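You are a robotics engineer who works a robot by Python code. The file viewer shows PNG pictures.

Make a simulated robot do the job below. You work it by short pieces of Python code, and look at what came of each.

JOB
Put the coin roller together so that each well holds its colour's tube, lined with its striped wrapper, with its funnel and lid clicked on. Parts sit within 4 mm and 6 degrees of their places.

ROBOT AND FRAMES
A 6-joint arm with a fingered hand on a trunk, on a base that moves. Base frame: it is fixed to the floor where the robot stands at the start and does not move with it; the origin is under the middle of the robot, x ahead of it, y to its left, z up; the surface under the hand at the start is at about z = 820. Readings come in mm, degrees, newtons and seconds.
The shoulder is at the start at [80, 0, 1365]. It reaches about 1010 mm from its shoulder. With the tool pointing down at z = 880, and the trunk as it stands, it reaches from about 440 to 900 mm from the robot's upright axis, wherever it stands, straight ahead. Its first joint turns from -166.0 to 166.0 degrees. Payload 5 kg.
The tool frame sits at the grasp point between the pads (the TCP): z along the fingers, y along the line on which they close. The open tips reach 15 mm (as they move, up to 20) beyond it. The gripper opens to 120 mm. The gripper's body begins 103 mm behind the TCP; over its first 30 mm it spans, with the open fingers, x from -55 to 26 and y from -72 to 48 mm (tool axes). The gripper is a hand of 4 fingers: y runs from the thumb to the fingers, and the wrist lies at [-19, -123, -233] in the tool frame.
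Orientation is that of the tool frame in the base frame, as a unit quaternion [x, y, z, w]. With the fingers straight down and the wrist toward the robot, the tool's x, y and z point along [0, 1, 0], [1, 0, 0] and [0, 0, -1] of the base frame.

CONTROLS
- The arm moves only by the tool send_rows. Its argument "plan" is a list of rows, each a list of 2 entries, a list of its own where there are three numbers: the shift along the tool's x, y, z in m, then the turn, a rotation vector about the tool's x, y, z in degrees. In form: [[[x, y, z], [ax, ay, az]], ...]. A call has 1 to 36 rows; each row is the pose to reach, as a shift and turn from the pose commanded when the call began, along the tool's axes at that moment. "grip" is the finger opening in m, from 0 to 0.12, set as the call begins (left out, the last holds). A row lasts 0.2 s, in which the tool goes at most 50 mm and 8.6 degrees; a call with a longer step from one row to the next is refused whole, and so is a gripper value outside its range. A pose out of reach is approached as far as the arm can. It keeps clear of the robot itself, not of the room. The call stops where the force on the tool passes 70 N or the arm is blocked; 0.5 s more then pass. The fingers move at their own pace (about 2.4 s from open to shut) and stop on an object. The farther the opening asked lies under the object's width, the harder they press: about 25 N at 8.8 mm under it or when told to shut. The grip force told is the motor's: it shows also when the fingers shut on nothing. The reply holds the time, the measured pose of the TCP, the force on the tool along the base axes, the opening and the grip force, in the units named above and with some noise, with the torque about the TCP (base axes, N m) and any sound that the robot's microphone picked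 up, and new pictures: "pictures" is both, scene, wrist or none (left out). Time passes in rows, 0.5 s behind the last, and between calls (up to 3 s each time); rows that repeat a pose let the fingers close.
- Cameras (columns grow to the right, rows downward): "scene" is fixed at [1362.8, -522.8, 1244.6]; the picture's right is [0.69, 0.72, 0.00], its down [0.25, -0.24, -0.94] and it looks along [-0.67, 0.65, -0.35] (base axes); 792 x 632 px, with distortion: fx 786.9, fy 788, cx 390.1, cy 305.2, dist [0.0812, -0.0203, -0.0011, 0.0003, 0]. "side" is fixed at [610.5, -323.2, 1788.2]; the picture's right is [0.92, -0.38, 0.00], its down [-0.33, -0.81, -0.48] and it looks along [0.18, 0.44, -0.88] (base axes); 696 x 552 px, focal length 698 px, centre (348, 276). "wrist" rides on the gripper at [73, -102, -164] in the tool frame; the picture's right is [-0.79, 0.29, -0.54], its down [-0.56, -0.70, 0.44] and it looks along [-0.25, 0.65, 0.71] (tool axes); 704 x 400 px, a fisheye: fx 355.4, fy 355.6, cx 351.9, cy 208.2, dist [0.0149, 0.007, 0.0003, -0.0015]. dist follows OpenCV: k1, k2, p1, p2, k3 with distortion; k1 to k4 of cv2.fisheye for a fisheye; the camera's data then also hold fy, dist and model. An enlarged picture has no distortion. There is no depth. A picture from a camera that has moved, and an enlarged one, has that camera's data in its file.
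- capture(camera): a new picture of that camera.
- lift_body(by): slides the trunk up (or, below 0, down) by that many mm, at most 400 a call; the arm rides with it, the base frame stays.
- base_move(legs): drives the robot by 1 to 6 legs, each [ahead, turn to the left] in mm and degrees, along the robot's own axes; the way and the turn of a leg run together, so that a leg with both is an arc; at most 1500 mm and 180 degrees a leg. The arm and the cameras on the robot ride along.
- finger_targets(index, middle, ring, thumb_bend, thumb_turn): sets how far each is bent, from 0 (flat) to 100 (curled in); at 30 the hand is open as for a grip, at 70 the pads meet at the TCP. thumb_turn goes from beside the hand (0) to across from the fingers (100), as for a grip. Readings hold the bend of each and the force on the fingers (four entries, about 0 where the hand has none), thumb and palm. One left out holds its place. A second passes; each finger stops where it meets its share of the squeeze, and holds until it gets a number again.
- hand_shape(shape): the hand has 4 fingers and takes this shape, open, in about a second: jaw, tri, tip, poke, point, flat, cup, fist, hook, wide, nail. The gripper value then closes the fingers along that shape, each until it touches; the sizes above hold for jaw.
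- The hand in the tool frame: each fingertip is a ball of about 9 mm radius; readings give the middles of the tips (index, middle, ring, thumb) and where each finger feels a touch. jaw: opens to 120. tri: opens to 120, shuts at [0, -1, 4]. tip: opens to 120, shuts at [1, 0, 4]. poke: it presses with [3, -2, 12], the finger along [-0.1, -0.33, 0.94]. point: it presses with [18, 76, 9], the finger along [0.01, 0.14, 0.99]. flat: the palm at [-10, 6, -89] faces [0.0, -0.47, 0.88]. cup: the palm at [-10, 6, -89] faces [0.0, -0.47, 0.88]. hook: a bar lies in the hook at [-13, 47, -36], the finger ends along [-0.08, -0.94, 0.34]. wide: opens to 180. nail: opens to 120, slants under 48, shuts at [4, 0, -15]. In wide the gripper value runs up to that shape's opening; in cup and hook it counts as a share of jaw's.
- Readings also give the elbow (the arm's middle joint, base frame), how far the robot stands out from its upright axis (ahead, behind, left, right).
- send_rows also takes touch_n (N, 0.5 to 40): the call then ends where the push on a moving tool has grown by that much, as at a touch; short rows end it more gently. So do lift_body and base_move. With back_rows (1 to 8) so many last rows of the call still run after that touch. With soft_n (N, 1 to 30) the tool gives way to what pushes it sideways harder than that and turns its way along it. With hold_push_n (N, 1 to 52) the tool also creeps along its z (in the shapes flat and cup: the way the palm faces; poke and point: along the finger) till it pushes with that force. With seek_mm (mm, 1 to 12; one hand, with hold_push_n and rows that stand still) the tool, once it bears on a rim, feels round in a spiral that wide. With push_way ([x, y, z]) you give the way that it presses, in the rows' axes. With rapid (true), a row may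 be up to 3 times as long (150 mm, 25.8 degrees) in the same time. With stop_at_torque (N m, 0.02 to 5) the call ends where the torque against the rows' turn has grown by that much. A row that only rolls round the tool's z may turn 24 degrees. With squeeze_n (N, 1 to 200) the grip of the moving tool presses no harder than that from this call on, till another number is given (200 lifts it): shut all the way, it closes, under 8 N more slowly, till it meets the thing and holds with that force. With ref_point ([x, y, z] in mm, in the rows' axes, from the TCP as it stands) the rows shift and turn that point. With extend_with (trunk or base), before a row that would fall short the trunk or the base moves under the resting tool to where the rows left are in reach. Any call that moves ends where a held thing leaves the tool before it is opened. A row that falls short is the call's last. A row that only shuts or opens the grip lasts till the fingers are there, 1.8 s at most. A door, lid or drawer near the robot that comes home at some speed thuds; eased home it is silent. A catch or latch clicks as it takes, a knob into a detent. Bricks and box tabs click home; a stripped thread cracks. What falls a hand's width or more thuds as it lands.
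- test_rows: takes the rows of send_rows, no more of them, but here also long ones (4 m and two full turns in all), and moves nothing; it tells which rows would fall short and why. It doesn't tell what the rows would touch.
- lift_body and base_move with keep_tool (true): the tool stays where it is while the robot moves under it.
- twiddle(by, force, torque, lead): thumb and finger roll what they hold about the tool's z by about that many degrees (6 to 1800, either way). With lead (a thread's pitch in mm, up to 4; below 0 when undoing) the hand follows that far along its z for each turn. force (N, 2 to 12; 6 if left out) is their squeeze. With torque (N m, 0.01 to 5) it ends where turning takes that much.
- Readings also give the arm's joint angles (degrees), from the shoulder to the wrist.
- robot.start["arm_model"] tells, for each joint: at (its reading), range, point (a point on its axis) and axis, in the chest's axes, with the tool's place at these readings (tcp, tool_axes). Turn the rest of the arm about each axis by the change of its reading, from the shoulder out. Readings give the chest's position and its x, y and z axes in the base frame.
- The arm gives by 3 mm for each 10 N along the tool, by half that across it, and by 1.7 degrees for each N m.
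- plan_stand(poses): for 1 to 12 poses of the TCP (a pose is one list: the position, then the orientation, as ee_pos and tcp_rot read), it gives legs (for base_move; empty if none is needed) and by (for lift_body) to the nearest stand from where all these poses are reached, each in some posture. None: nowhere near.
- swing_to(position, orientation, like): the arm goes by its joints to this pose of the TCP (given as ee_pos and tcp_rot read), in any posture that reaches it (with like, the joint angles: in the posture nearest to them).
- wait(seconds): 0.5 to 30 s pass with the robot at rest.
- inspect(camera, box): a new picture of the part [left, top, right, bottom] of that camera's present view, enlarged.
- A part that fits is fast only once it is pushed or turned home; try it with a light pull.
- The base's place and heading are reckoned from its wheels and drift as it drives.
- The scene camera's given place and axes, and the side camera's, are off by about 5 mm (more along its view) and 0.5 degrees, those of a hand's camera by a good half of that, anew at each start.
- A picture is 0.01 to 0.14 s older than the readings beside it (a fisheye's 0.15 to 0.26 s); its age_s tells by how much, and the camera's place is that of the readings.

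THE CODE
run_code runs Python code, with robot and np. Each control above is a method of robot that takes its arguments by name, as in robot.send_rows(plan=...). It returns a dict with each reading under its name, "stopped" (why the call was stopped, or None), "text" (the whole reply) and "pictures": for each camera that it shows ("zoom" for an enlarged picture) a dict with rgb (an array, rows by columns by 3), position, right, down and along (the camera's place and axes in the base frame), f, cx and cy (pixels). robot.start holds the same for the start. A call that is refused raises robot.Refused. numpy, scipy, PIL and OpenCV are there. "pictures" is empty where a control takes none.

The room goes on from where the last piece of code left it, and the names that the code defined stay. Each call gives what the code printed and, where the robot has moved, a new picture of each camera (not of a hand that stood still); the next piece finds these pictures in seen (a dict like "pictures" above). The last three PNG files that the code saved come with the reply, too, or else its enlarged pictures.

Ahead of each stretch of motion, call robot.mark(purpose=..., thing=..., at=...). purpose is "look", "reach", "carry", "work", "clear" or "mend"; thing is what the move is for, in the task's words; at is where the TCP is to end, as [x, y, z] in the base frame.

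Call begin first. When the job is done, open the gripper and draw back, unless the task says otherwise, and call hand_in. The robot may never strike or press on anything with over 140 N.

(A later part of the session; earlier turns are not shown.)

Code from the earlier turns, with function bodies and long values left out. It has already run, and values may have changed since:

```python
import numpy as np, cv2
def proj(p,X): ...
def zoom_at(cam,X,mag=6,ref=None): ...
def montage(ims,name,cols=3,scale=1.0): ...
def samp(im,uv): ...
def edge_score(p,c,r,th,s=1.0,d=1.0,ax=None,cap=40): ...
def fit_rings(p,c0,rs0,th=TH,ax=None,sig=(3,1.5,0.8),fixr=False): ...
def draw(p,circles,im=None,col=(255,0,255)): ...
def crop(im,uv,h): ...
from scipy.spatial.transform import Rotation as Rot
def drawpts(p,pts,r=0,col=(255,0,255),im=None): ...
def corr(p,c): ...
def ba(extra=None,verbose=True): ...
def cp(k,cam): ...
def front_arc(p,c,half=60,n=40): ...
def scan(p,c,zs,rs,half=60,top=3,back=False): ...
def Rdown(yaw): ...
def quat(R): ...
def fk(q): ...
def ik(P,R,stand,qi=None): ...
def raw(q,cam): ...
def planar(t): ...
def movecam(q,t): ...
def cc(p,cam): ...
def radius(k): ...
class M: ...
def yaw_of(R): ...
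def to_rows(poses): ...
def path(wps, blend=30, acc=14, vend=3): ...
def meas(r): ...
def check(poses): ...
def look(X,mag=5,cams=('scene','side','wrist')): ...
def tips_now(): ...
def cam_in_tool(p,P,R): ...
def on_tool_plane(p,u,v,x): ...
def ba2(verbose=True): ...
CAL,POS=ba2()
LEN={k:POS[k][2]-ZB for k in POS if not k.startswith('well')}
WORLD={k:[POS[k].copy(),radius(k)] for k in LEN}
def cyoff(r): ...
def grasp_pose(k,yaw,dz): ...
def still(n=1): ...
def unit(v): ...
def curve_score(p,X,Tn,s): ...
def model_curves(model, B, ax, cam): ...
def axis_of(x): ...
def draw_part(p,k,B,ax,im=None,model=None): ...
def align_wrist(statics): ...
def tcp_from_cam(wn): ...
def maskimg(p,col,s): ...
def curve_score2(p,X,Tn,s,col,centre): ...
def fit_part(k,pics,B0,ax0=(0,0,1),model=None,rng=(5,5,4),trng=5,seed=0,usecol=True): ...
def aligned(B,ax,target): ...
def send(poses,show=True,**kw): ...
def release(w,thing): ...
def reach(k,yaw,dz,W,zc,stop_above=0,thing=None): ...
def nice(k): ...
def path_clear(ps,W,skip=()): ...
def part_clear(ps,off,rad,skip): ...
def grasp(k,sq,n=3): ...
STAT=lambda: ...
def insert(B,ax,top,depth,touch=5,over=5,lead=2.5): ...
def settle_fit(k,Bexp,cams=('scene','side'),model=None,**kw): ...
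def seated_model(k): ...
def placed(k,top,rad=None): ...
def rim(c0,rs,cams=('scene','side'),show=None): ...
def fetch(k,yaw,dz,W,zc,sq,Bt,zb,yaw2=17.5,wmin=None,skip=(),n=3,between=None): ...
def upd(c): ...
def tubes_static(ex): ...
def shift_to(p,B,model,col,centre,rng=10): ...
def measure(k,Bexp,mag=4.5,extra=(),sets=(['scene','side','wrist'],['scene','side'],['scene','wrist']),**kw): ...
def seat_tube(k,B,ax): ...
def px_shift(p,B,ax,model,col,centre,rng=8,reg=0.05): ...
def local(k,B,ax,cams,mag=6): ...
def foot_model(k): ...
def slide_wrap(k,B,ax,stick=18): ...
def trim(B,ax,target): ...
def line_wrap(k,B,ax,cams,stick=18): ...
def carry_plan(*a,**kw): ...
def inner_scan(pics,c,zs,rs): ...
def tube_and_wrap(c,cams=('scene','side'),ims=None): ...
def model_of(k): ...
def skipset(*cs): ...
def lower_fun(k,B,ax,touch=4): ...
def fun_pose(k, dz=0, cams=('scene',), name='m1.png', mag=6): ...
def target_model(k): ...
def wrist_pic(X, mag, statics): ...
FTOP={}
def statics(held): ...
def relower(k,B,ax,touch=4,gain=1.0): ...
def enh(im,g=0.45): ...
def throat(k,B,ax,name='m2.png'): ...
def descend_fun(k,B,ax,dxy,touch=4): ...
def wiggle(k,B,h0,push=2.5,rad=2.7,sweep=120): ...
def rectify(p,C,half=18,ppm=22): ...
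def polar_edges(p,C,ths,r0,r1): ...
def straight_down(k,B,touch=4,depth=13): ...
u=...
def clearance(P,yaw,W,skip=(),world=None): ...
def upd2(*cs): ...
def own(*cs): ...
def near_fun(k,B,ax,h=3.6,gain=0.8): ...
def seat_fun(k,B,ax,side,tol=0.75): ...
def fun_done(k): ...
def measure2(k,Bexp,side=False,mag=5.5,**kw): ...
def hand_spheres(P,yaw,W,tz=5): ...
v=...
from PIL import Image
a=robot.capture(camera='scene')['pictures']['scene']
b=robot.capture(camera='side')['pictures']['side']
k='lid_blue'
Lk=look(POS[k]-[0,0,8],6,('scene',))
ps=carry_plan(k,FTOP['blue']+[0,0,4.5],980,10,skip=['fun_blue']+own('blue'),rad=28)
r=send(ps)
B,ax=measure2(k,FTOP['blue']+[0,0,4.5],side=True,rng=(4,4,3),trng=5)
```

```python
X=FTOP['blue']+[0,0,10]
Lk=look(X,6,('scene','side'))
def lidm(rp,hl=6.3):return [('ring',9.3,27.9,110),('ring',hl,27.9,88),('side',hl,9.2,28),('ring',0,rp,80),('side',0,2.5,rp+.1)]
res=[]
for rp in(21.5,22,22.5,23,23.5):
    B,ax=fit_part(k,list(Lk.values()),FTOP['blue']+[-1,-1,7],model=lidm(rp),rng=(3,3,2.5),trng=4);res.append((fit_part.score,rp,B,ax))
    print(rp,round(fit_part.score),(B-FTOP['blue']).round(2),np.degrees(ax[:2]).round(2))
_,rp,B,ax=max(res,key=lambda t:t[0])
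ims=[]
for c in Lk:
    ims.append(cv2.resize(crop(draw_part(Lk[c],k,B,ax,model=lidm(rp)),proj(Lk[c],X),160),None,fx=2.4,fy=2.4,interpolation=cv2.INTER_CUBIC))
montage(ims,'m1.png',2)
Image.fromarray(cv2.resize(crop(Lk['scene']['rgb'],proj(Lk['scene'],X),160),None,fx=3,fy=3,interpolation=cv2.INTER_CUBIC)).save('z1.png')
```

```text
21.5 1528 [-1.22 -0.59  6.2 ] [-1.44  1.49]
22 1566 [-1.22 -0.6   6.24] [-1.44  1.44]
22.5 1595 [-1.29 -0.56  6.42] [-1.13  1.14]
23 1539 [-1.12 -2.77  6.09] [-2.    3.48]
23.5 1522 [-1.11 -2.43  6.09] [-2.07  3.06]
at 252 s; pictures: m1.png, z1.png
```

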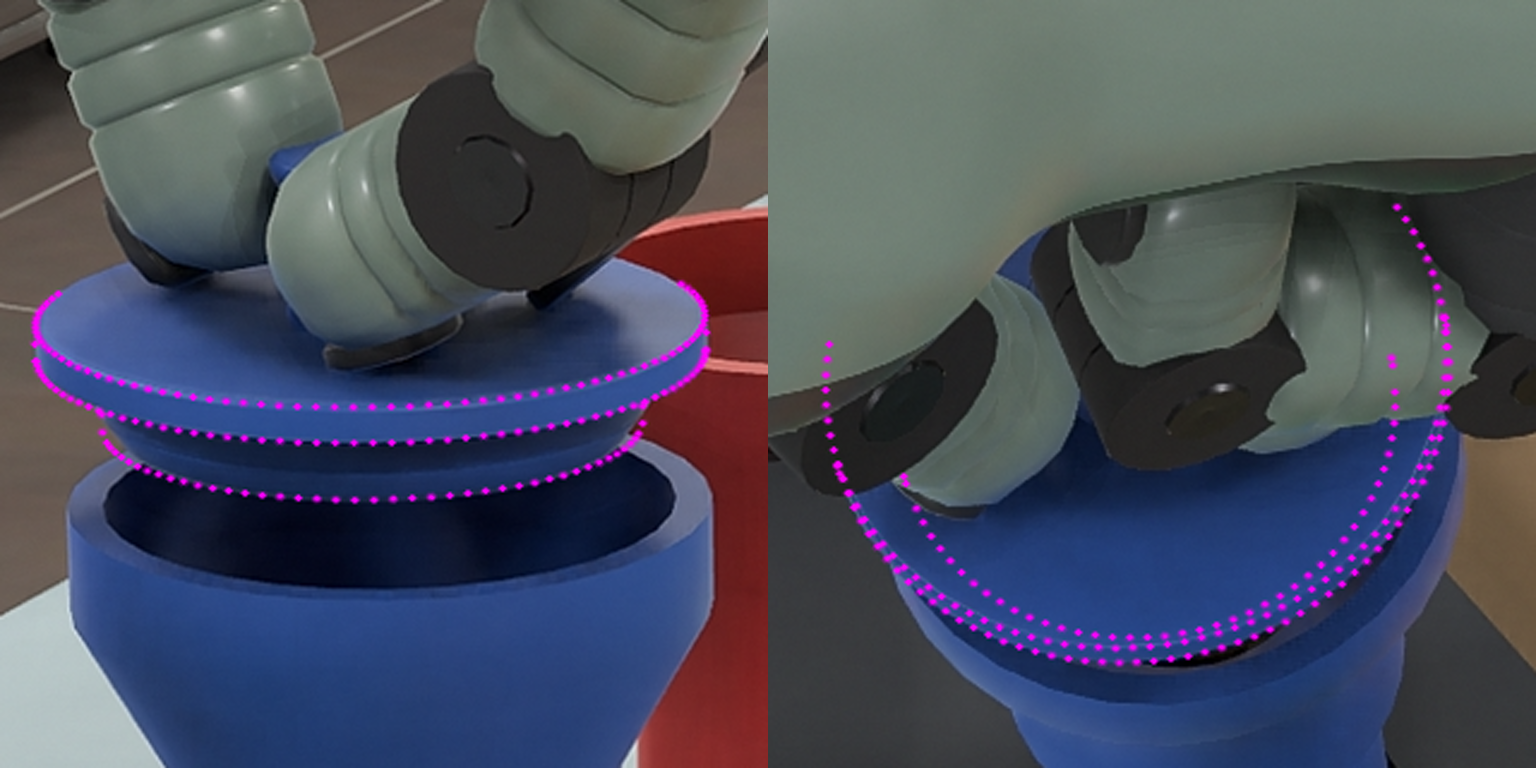

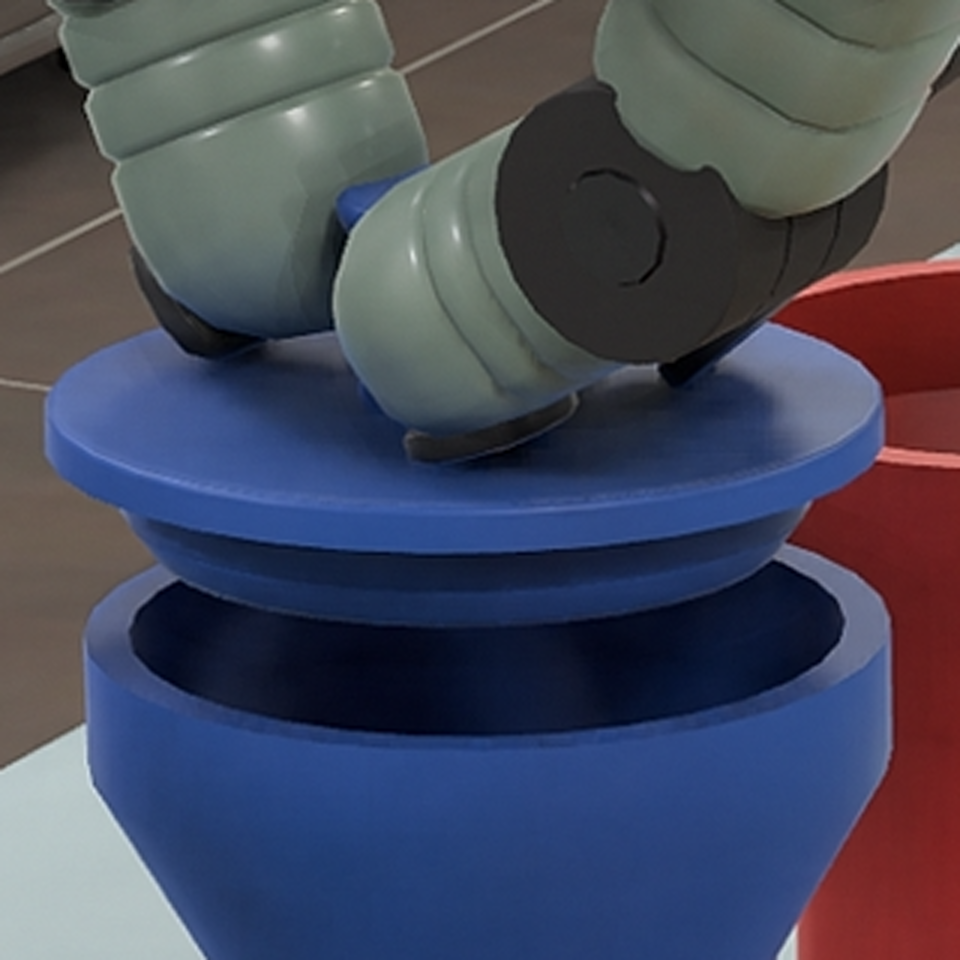

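```python
def lidm(r0=21.3,hl=6.3):return [('ring',9.3,27.8,150),('ring',hl,27.9,88),('side',hl,9.0,28),('ring',0,r0,75)]
Lw=wrist_pic(X,3,statics(k))
for r0 in(20.5,21,21.5,22):
  for cams in([Lk['scene'],Lk['side']],[Lk['scene'],Lw],[Lk['scene'],Lk['side'],Lw]):
    B,ax=fit_part(k,cams,FTOP['blue']+[-1,-1,6.5],model=lidm(r0),rng=(3,3,2),trng=4)
    print(r0,len(cams),round(fit_part.score),(B-FTOP['blue']).round(2),np.degrees(ax[:2]).round(2))
ims=[]
for p in(Lk['scene'],Lk['side'],Lw):
    ims.append(cv2.resize(crop(draw_part(p,k,B,ax,model=lidm(r0)),proj(p,X),160),None,fx=1.6,fy=1.6,interpolation=cv2.INTER_CUBIC))
montage(ims,'m1.png',3)
```

```text
wrist corr [-0.34  0.21 -3.16  0.12  0.05 -0.08] 17
20.5 2 1492 [-0.68 -2.55  5.31] [-3.37  3.78]
20.5 2 1518 [-3.14  1.24  5.7 ] [-1.07  1.03]
20.5 3 2282 [-1.23 -0.58  6.41] [-1.28  1.1 ]
21 2 1564 [-1.26 -0.64  6.34] [-1.32  1.33]
21 2 1660 [-1.17 -0.55  6.47] [-1.18  1.07]
21 3 2316 [-1.23 -0.6   6.41] [-1.25  1.13]
21.5 2 1613 [-1.26 -0.64  6.27] [-1.27  1.39]
21.5 2 1714 [-1.17 -0.57  6.37] [-1.21  1.16]
21.5 3 2375 [-1.22 -0.6   6.36] [-1.22  1.15]
22 2 1665 [-1.26 -0.65  6.3 ] [-1.27  1.37]
22 2 1759 [-1.16 -0.61  6.4 ] [-1.15  1.19]
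22 3 2424 [-1.22 -0.63  6.37] [-1.19  1.19]
at 252 s; pictures: m1.png
```

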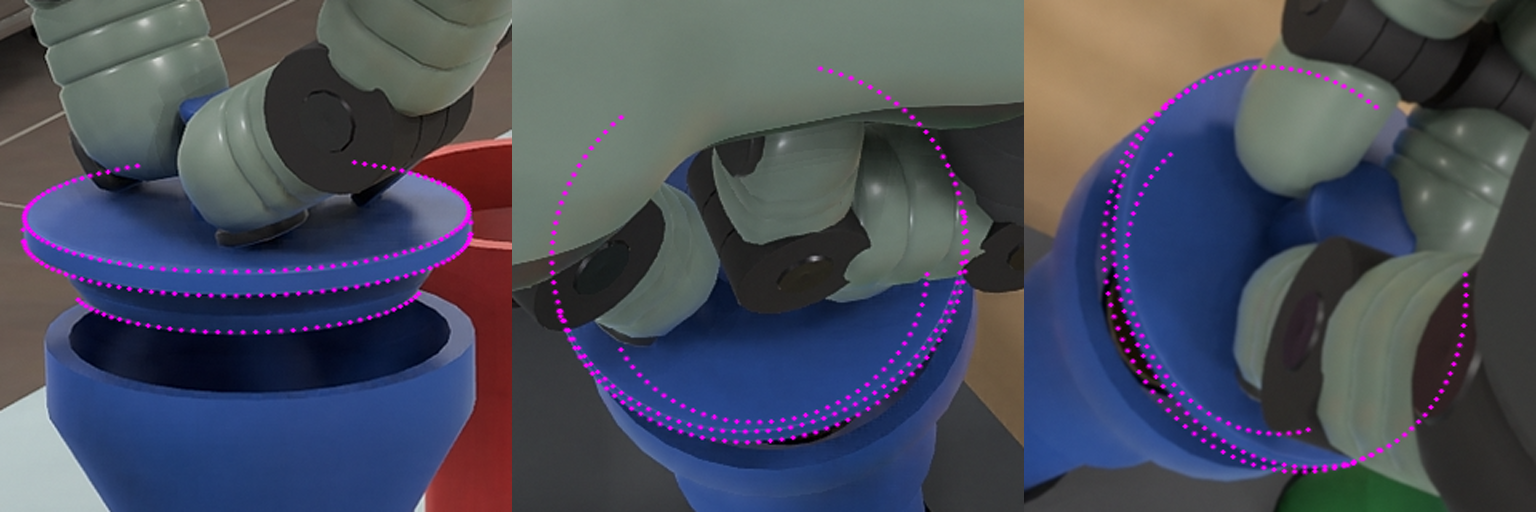

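```python
LM=lidm(22)
def meas_lid(k,h,cams=('scene','side'),wrist=True,rng=(3.5,3.5,3),trng=4.5,B0=None,name='m1.png'):
    c=k.split('_')[1];B0=FTOP[c]+[0,0,h] if B0 is None else B0;X=B0+[0,0,4]
    pics=list(look(X,6,cams).values())+([wrist_pic(X,3,statics(k))] if wrist else [])
    m=LM if h>0 else LM[:3]
    best=None
    for seed in(0,1,2):
        B,ax=fit_part(k,pics,B0,model=m,rng=rng,trng=trng,seed=seed)
        if best is None or fit_part.score>best[0]:best=(fit_part.score,B,ax)
    s,B,ax=best;print(k,'foot-funnel top',(B-FTOP[c]).round(2),'tilt',np.degrees(ax[:2]).round(2),round(s))
    montage([cv2.resize(crop(draw_part(p,k,B,ax,model=m),proj(p,X),180),None,fx=1.4,fy=1.4,interpolation=cv2.INTER_CUBIC) for p in pics],name,len(pics))
    return B,ax
def press_lid(k,B,ax,touch=5,over=4):
    c=k.split('_')[1];h=B[2]-FTOP[c][2];h1=min(h,3.0)
    Pa,Ra=aligned(B,ax,FTOP[c]+[0,0,h1]);M.z0=Pa[2]-h1
    rv=Rot.from_matrix(Ra@M.R.T).as_rotvec()
    robot.mark(purpose='work',thing=nice(k),at=(Pa-[0,0,h1+6.3]).round().tolist())
    mid=M.P+(Pa-M.P)*[.75,.75,.45]
    ps=[(mid,Rot.from_rotvec(rv*.75).as_matrix()@M.R),(Pa,Ra)]+[(Pa-[0,0,z],Ra) for z in np.arange(1.3,h1+6.3+over+.1,1.45)]
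    r=send(ps,touch_n=touch);print('foot below funnel top (by reading)',round(M.z0-r['ee_pos'][2],1),r['torque'],r['stopped'])
    return r
r=press_lid(k,B,ax)
B,ax=meas_lid(k,-6.3)
```

```text
t 254.5 n 11 ee [683.3, 74.6, 979.7] err [-0.  -0.3  4.1] rot [-0.2  0.  -0.2] F [-0.8, 0.4, 0.4] w 7.5 g 14.6 ff [9.6, 9.4, 0.1, 0.0, 14.3, 0.0] ['touch: [[6.9, 5.8, 5.6], [-6.9, 5.0, 2.3], -, [1.6, -10.1, 4.6]]', 'stopped in row 11: the force on the tool changed by as much as was asked; the commanded pose now lies on the r']
foot below funnel top (by reading) 5.8 [0.02, 0.0, 0.01] stopped in row 11: the force on the tool changed by as much as was asked; the commanded pose now lies on the row's line, as far along as the tool got
wrist corr [-2.06 -0.1   1.    0.04 -0.   -0.02] 18
lid_blue foot-funnel top [ 1.49  0.4  -6.63] tilt [-3.4  2.2] 1702
at 254 s; pictures: scene, wrist, side, m1.png
```

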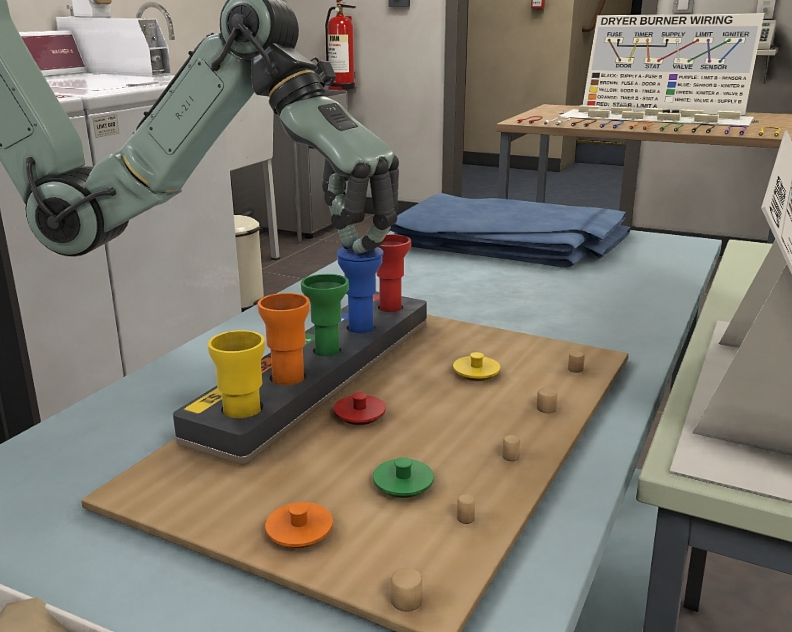

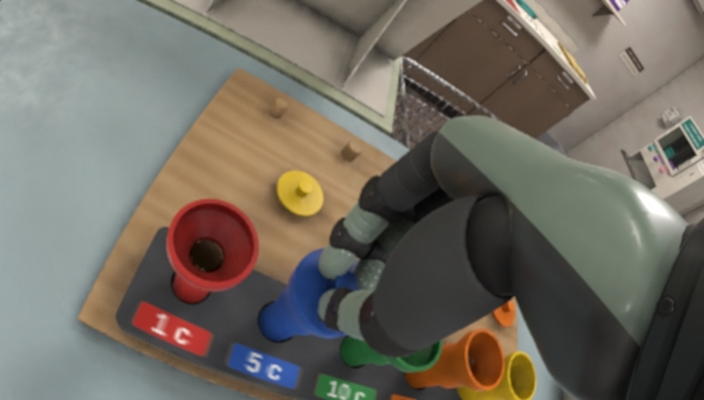

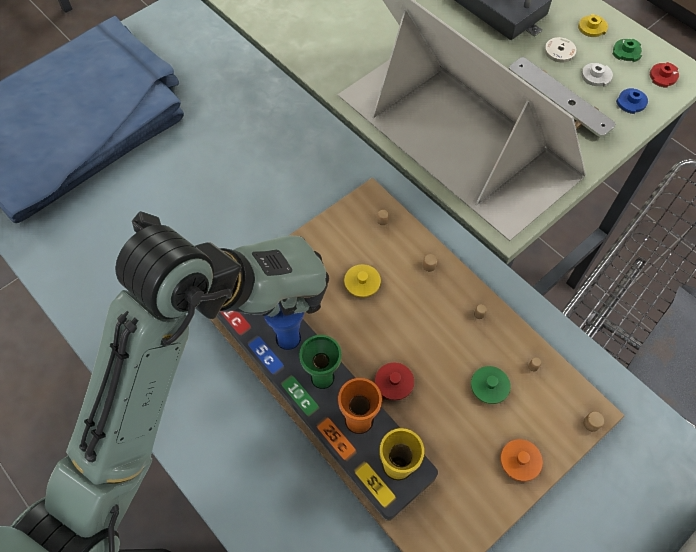

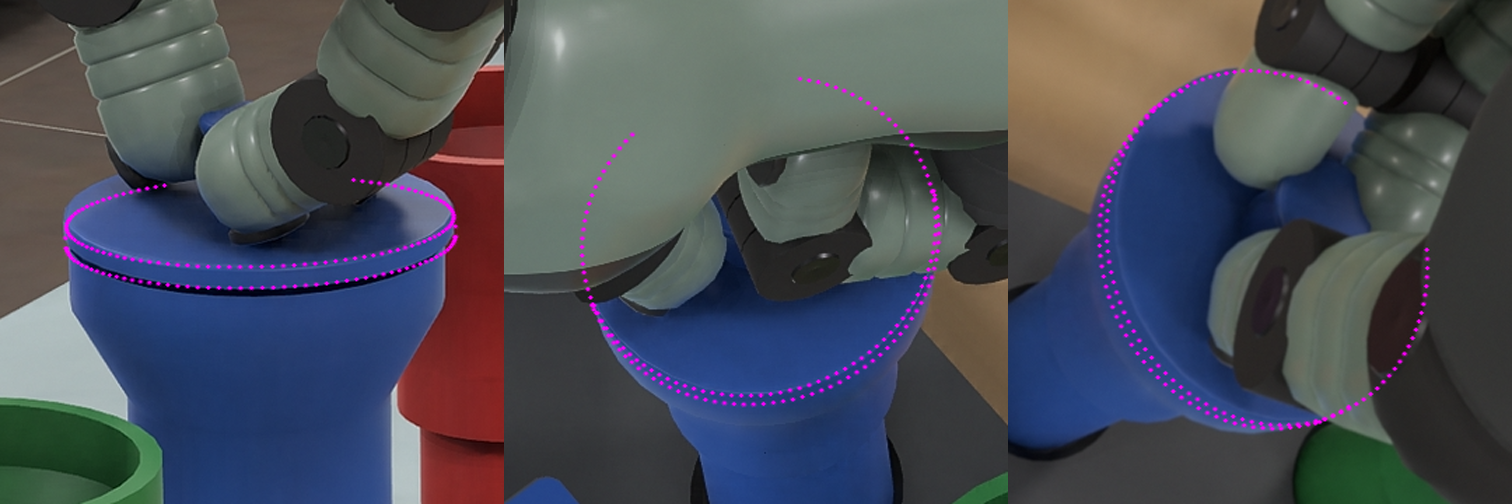

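```python
print([l for l in M.last['text'].split('\n') if 'heard' in l])
robot.mark(purpose='work',thing='blue lid',at=(M.P-[0,0,3]).round().tolist())
r=send([(M.P-[0,0,z],M.R) for z in np.arange(1.5,12.1,1.5)],touch_n=16);print(round(M.z0-r['ee_pos'][2],1),r['stopped'])
p=look(FTOP['blue'],6,('scene',))['scene']
Image.fromarray(cv2.resize(crop(p['rgb'],proj(p,FTOP['blue']),160),None,fx=3,fy=3,interpolation=cv2.INTER_CUBIC)).save('z1.png')
```

```text
[]
t 256.6 n 8 ee [683.1, 76.5, 978.0] err [-0.2  1.6 10.3] rot [ 0.4 -0.2  0.1] F [-0.8, 0.9, 2.9] w 6.8 g 13.8 ff [9.6, 10.0, 0.1, 0.0, 15.1, 0.1] ['touch: [[7.4, 7.4, 7.4], [-8.6, 4.8, 4.1], -, [1.0, -10.9, 5.0]]', 'heard: snap', 'stopped in row 8: the force on the tool changed by as much as was asked; the commanded pose now lies on the ro']
7.5 stopped in row 8: the force on the tool changed by as much as was asked; the commanded pose now lies on the row's line, as far along as the tool got
at 257 s; pictures: scene, wrist, side, z1.png
```

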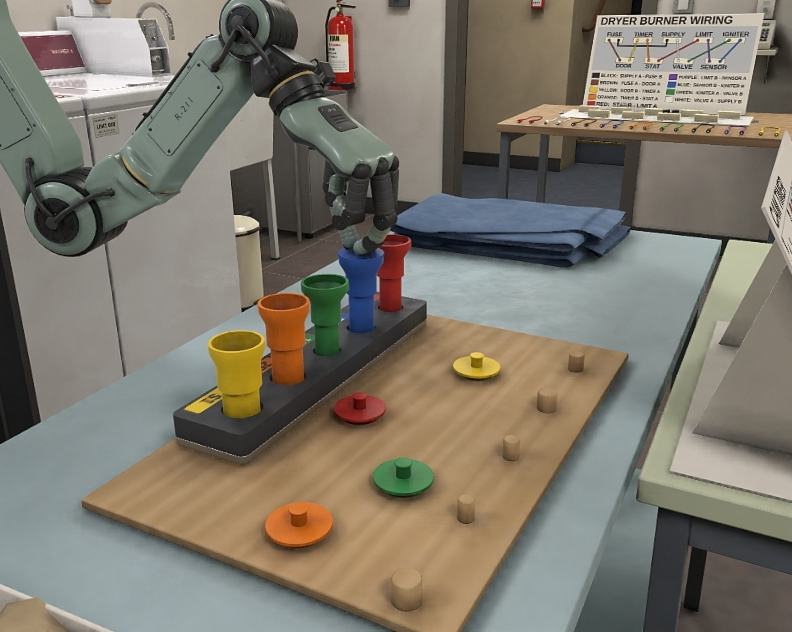

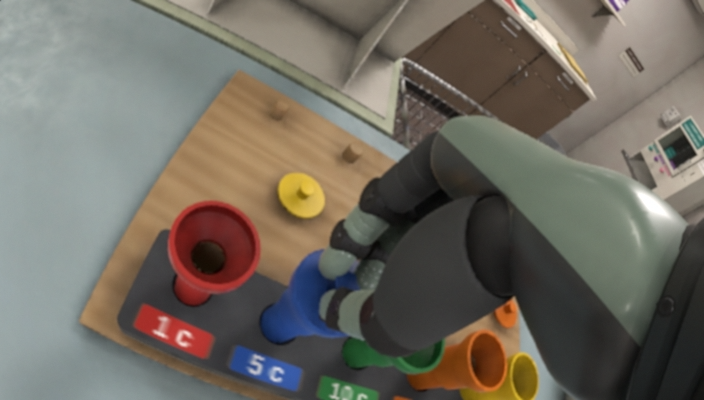

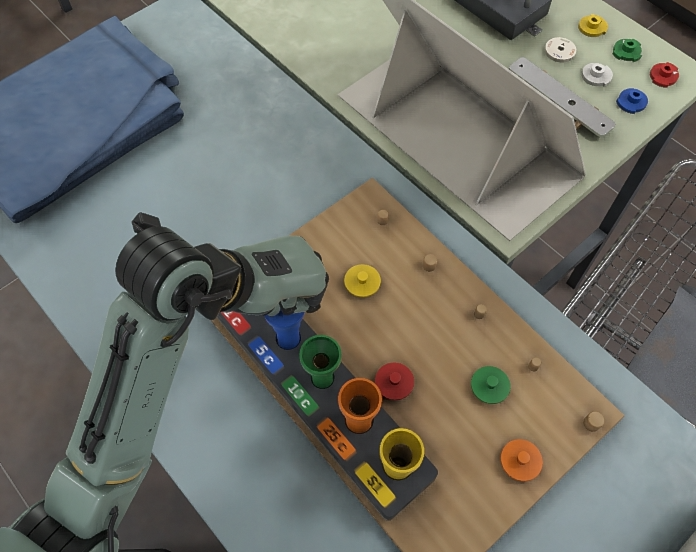

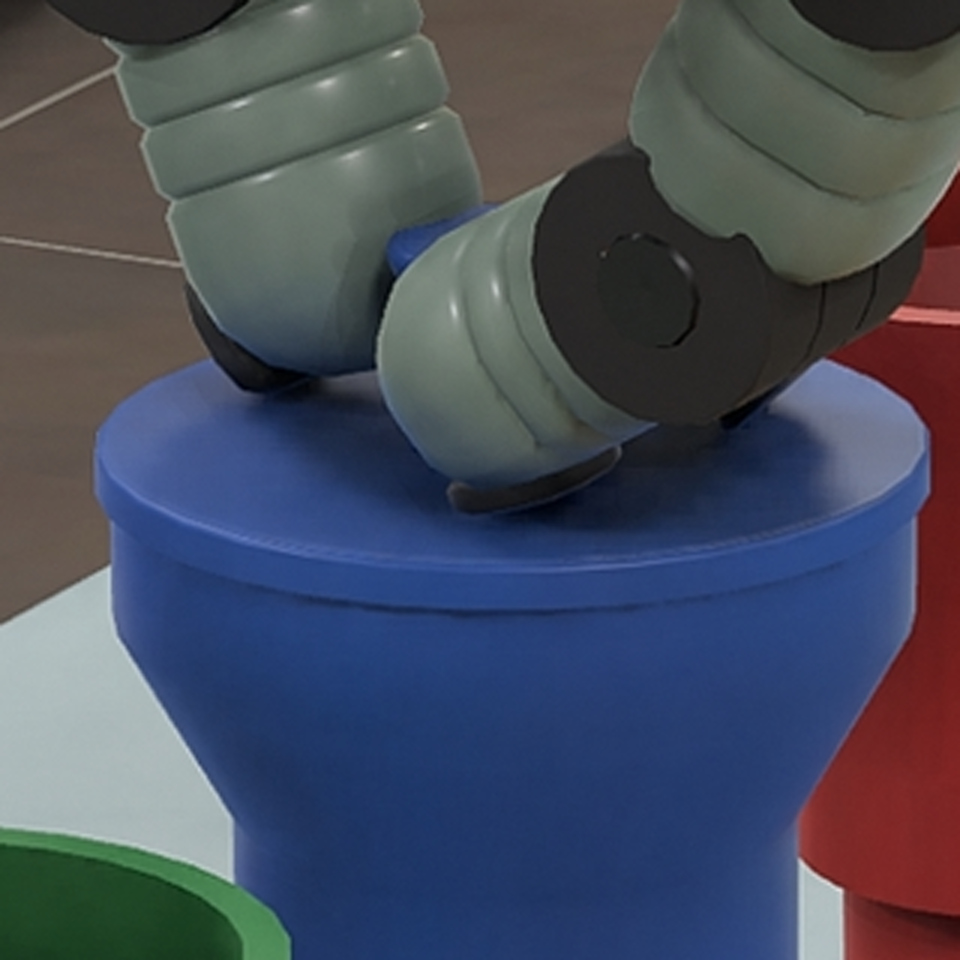

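```python
def stack_pic(c):
    X=FTOP[c]-[0,0,42];p=cc(zoom_at('scene',X,4.5),'scene');return p,X
p0,X=stack_pic('blue')
robot.mark(purpose='work',thing='blue lid',at=(M.P+[0,0,5]).round().tolist())
Pseat=M.P.copy()
r=send([(M.P+[0,0,z],M.R) for z in(2,4,5)],touch_n=7);print(r['stopped'])
p1,_=stack_pic('blue')
u,v=proj(p0,X)[0].astype(int)
a=p0['rgb'][max(v-290,0):v+290,u-150:u+150];b=p1['rgb'][max(v-290,0):v+290,u-150:u+150]
Image.fromarray(cv2.resize(np.hstack([a,b]),None,fx=1.7,fy=1.7,interpolation=cv2.INTER_CUBIC)).save('z1.png')
```

```text
t 257.6 n 3 ee [684.2, 74.2, 981.0] err [ 0.9 -0.7 -2. ] rot [ 0.1  0.1 -0.1] F [-0.9, -0.5, -0.7] w 6.3 g 14.0 ff [9.0, 9.1, 0.1, 0.0, 12.5, 0.1] ['touch: [[6.5, 7.1, 5.1], [-8.0, 5.9, 2.8], -, [0.5, -8.8, 3.6]]']
None
Traceback (most recent call last):
  File "code91", line 8, in <module>
    u,v=proj(p0,X)[0].astype(int)
    ^^^
TypeError: cannot unpack non-iterable numpy.int64 object
at 258 s; pictures: scene, wrist, side, 1081_zoom.png, 1083_zoom.png
```

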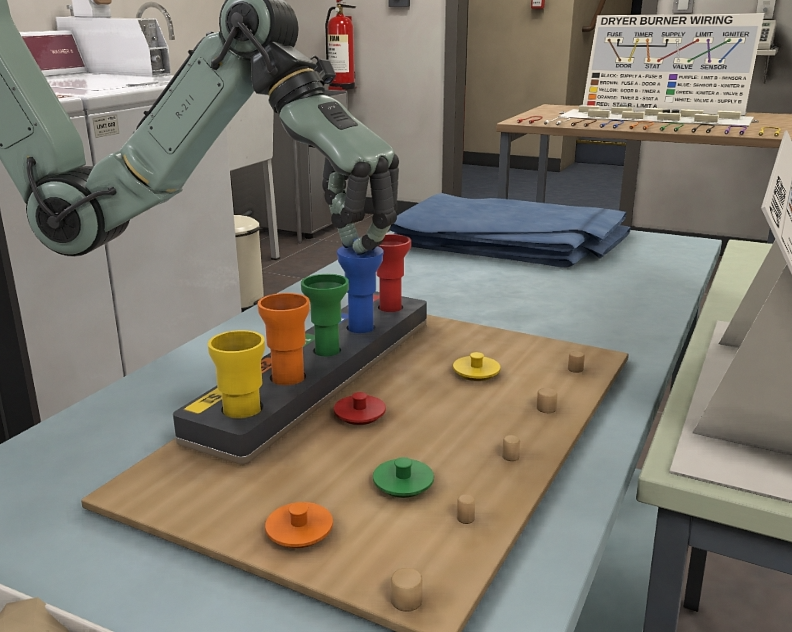

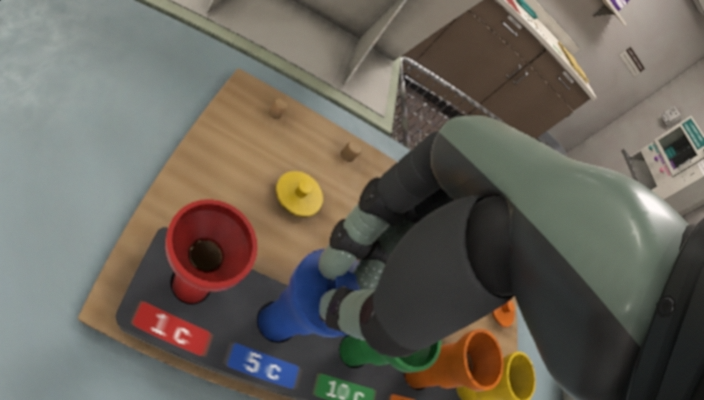

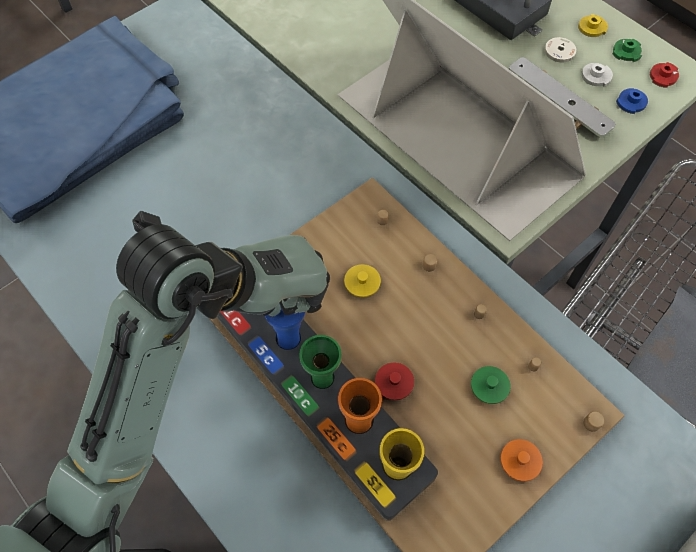

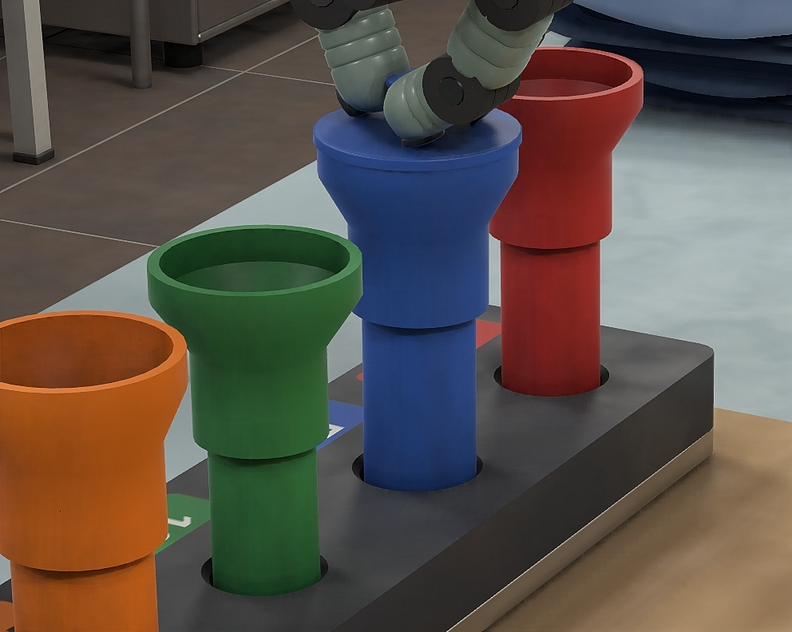

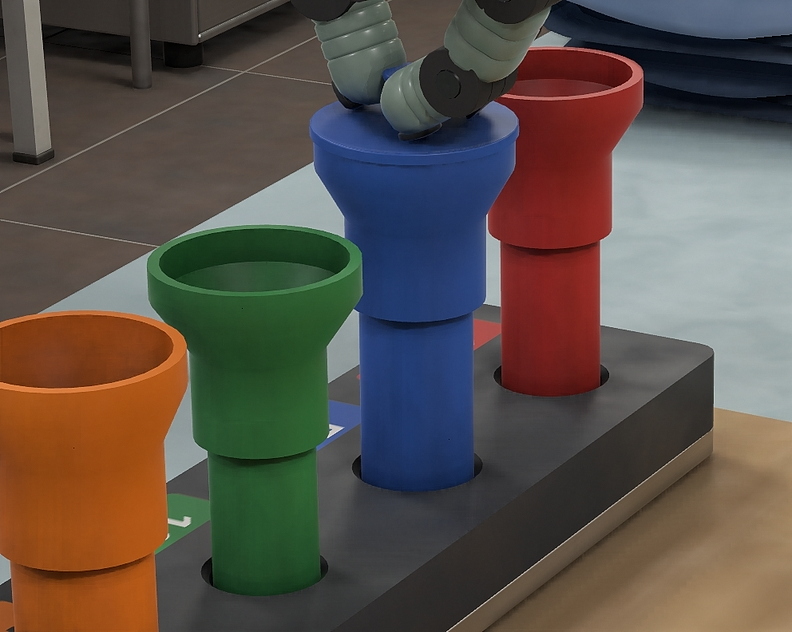

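```python
def set_back(k,Pseat):
    robot.mark(purpose='work',thing=nice(k),at=Pseat.round().tolist())
    d=M.P[2]-Pseat[2]
    r=send([(M.P-[0,0,z],M.R) for z in(d*.45,d*.8,d+.3)],touch_n=4);print(r['stopped']);return r
def lid_done(k):
    c=k.split('_')[1];placed(k,FTOP[c]+[0,0,3],28);WORLD['knob_'+c]=[FTOP[c]+[0,0,17],8];return release(26,nice(k))
set_back(k,Pseat);lid_done(k)
def lid_reach(k,yaw,zc,dz=2.8,b2=45):
    R=Rdown(yaw);G=POS[k]+[0,0,dz]-R@[-0.2,1.2,0]
    up=np.r_[M.P[:2],zc];y0=yaw_of(M.R)
    ps=path([(up,Rdown(y0+np.clip(yaw-y0,-3,3)),22),(np.r_[G[:2],min(zc,985)],R,46),(G+[0,0,10],R,26),(G,R,7)],blend=[max(zc-M.P[2]-17,4),b2,3])
    pc=M.prev.split('_')[1]
    print(len(ps),'ik',check(ps),'clear',path_clear(ps[2:],26,[k]) if 0 else path_clear(ps,26,[k,M.prev,'knob_'+pc,'fun_'+pc]+own(pc)),min(clearance(p,yaw_of(R_),26,[k]) for p,R_ in ps[2:]))
    return ps,G,R
k='lid_red'
for yaw in(82,86,90):ps,G,R=lid_reach(k,yaw,1003)
for p,R_ in ps:print(p.round(),round(yaw_of(R_)),clearance(p,yaw_of(R_),26,[k]))
```

```text
t 259.1 n 3 ee [682.7, 75.1, 978.7] err [-0.6  0.2  1. ] rot [ 0.1 -0.  -0. ] F [-0.3, -0.1, 1.4] w 6.4 g 14.0 ff [11.0, 8.5, 0.0, 0.1, 12.4, 0.0] ['touch: [[7.1, 7.4, 8.0], [-7.8, 4.9, 3.0], -, [1.2, -9.4, 3.2]]', 'stopped in row 3: the force on the tool changed by as much as was asked; the commanded pose now lies on the ro']
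stopped in row 3: the force on the tool changed by as much as was asked; the commanded pose now lies on the row's line, as far along as the tool got
t 261.0 n 1 ee [682.8, 75.0, 979.0] err [-0.5  0.1  0.3] rot [ 0.1 -0.  -0. ] F [-0.5, -0.5, 1.5] w 27.3 g 0.1 ff [0.1, 1.7, 0.0, 0.0, 0.0, 0.0] ['mean force: [-0.07, -0.14, 1.15]', 'touch: [-, [-16.5, 18.5, 14.3], -, -]']
19 ik [] clear (16.4, 'fun_orange') (12.9, 'knob_blue')
19 ik [] clear (19.7, 'fun_orange') (13.0, 'knob_blue')
20 ik [] clear (23.0, 'fun_orange') (12.8, 'knob_blue')
[683.  75. 991.] 11 (5.7, 'knob_blue')
[ 688.   71. 1002.] 14 (13.0, 'knob_blue')
[ 693.   66. 1002.] 19 (12.8, 'knob_blue')
[ 704.   56. 1000.] 26 (17.9, 'knob_blue')
[715.  46. 998.] 34 (24.4, 'lid_blue')
[726.  35. 996.] 41 (29.7, 'lid_blue')
[737.  25. 995.] 48 (28.8, 'fun_green')
[748.  15. 993.] 56 (27.1, 'fun_green')
[759.   4. 991.] 63 (31.2, 'fun_green')
[770.  -6. 990.] 70 (30.6, 'fun_orange')
[779. -14. 987.] 77 (30.5, 'fun_orange')
[785. -20. 983.] 85 (32.1, 'fun_orange')
[790. -24. 978.] 90 (34.5, 'fun_orange')
[799. -33. 958.] 90 (35.4, 'fun_orange')
[801. -34. 933.] 90 (32.6, 'fun_orange')
[801. -34. 908.] 90 (31.5, 'fun_orange')
[801. -34. 884.] 90 (27.1, 'fun_orange')
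[801. -34. 871.] 90 (25.8, 'fun_orange')
[801. -34. 864.] 90 (24.7, 'fun_orange')
[801. -34. 858.] 90 (23.0, 'fun_orange')
at 261 s; pictures: scene, wrist, side
```

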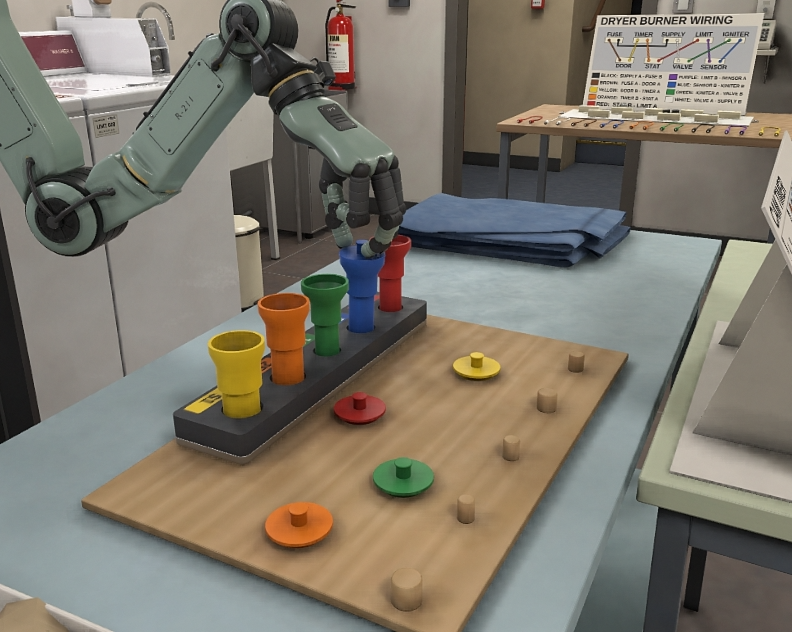

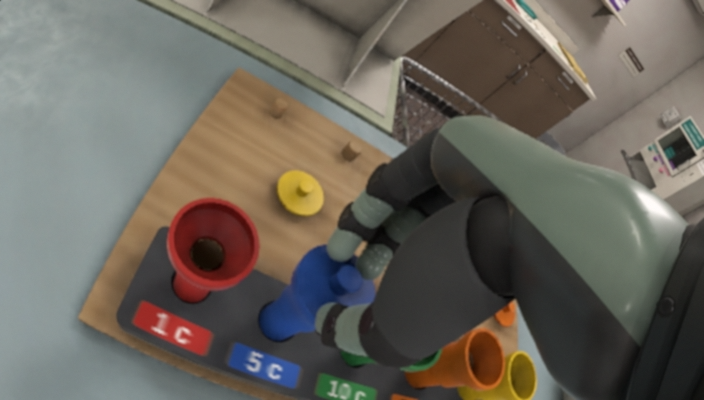

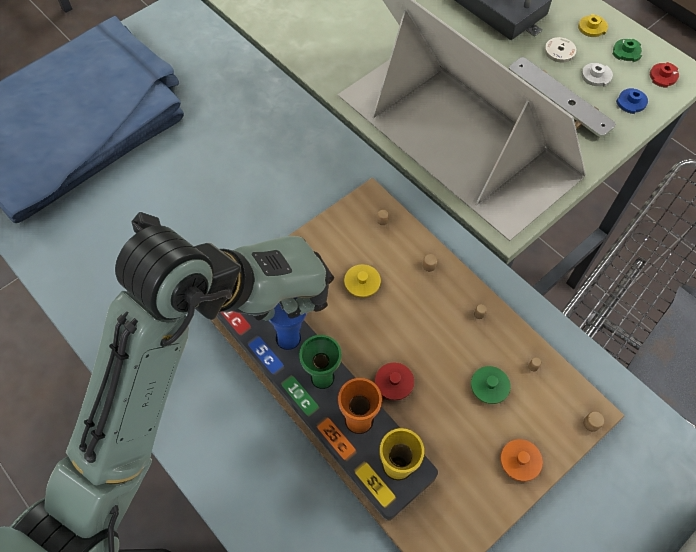

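```python
k='lid_red';ps,G,R=lid_reach(k,86,1003)
robot.mark(purpose='reach',thing=nice(k),at=G.round().tolist())
r=send(ps);assert not r['stopped']
r=grasp(k,14,4)
Lk=look(POS[k]-[0,0,8],6,('scene',));Image.fromarray(Lk['scene']['rgb']).save('z1.png')
```

```text
19 ik [] clear (19.7, 'fun_orange') (13.0, 'knob_blue')
t 265.1 n 19 ee [801.6, -35.7, 858.0] err [ 0.8 -1.2  0.3] rot [0.  0.  0.1] F [0.3, 0.2, 1.0] w 26.8 g 0.1 ff [0.0, 0.1, 0.0, 0.0, 0.0, 0.0] []
t 267.0 n 4 ee [801.4, -35.6, 858.2] err [ 0.6 -1.1  0.5] rot [-0.  -0.1  0.1] F [0.3, -0.1, 0.0] w 7.7 g 14.0 ff [7.5, 5.4, 0.1, 0.0, 11.0, 0.0] ['mean force: [0.05, -0.21, 0.09]', 'touch: [[7.5, 7.7, 3.8], [-6.7, 7.1, 1.0], -, [-0.3, -6.3, 2.5]]']
tips [[11.0, 9.6, 4.1], [-11.9, 10.8, 3.9], [-32.9, -6.8, -74.2], [-0.1, -14.1, 2.7]]
at 267 s; pictures: scene, wrist, side, z1.png
```

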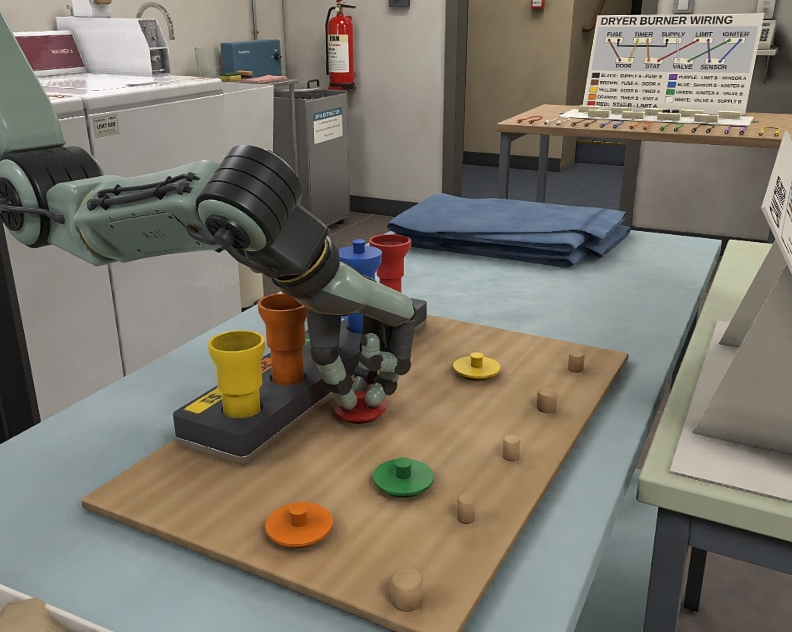

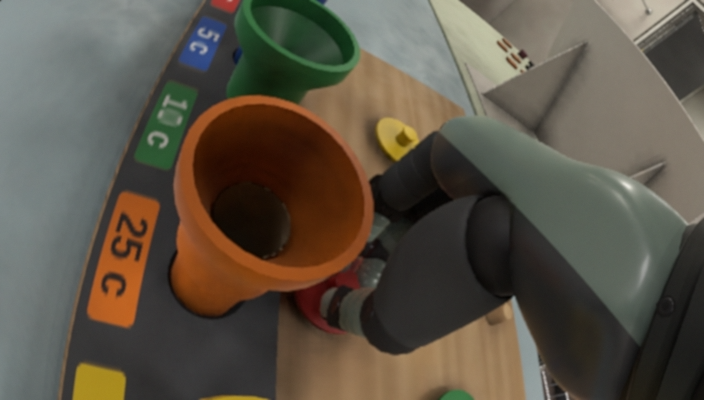

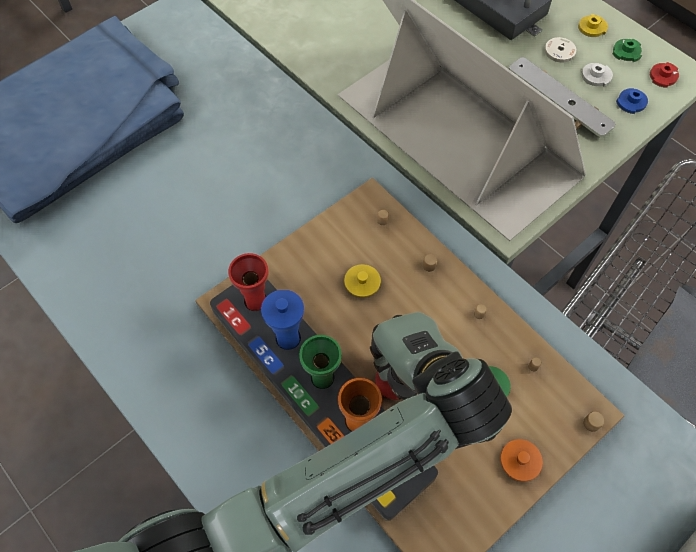

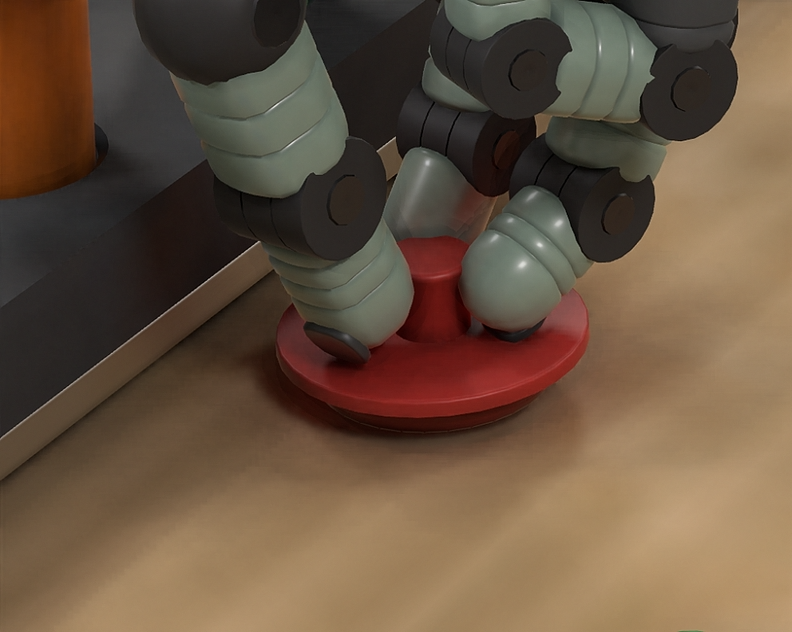

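```python
M.off=M.off+[0,0,1.0]
ps=carry_plan(k,FTOP['red']+[0,0,6],992,10,skip=['fun_red']+own('red'),rad=28)
assert part_clear(ps,M.off,28,[k,'fun_red']+own('red'))[0]>8
robot.mark(purpose='carry',thing=nice(k),at=ps[-1][0].round().tolist())
r=send(ps);print(r['fingertips'])
B,ax=meas_lid(k,6,wrist=False,rng=(4,4,3),trng=6)
```

```text
part clearance (13.9, 'knob_blue') hand (20.8, 'fun_orange')
t 271.6 n 22 ee [658.2, 151.1, 988.9] err [ 0.7  0.6 -1.2] rot [-0.2 -0.   0.1] F [0.4, 0.2, 0.0] w 6.6 g 14.2 ff [8.7, 7.8, 0.0, 0.1, 11.8, 0.1] ['touch: [[7.1, 8.2, 3.6], [-8.4, 7.1, 2.4], -, [0.0, -6.0, 1.8]]']
[[11.2, 10.6, 4.0], [-11.9, 10.8, 3.9], [-33.8, -5.5, -77.9], [0.3, -12.6, 2.3]]
lid_red foot-funnel top [ 2.37 -1.61  5.92] tilt [-1.36  3.83] 1738
at 272 s; pictures: scene, wrist, side, m1.png
```

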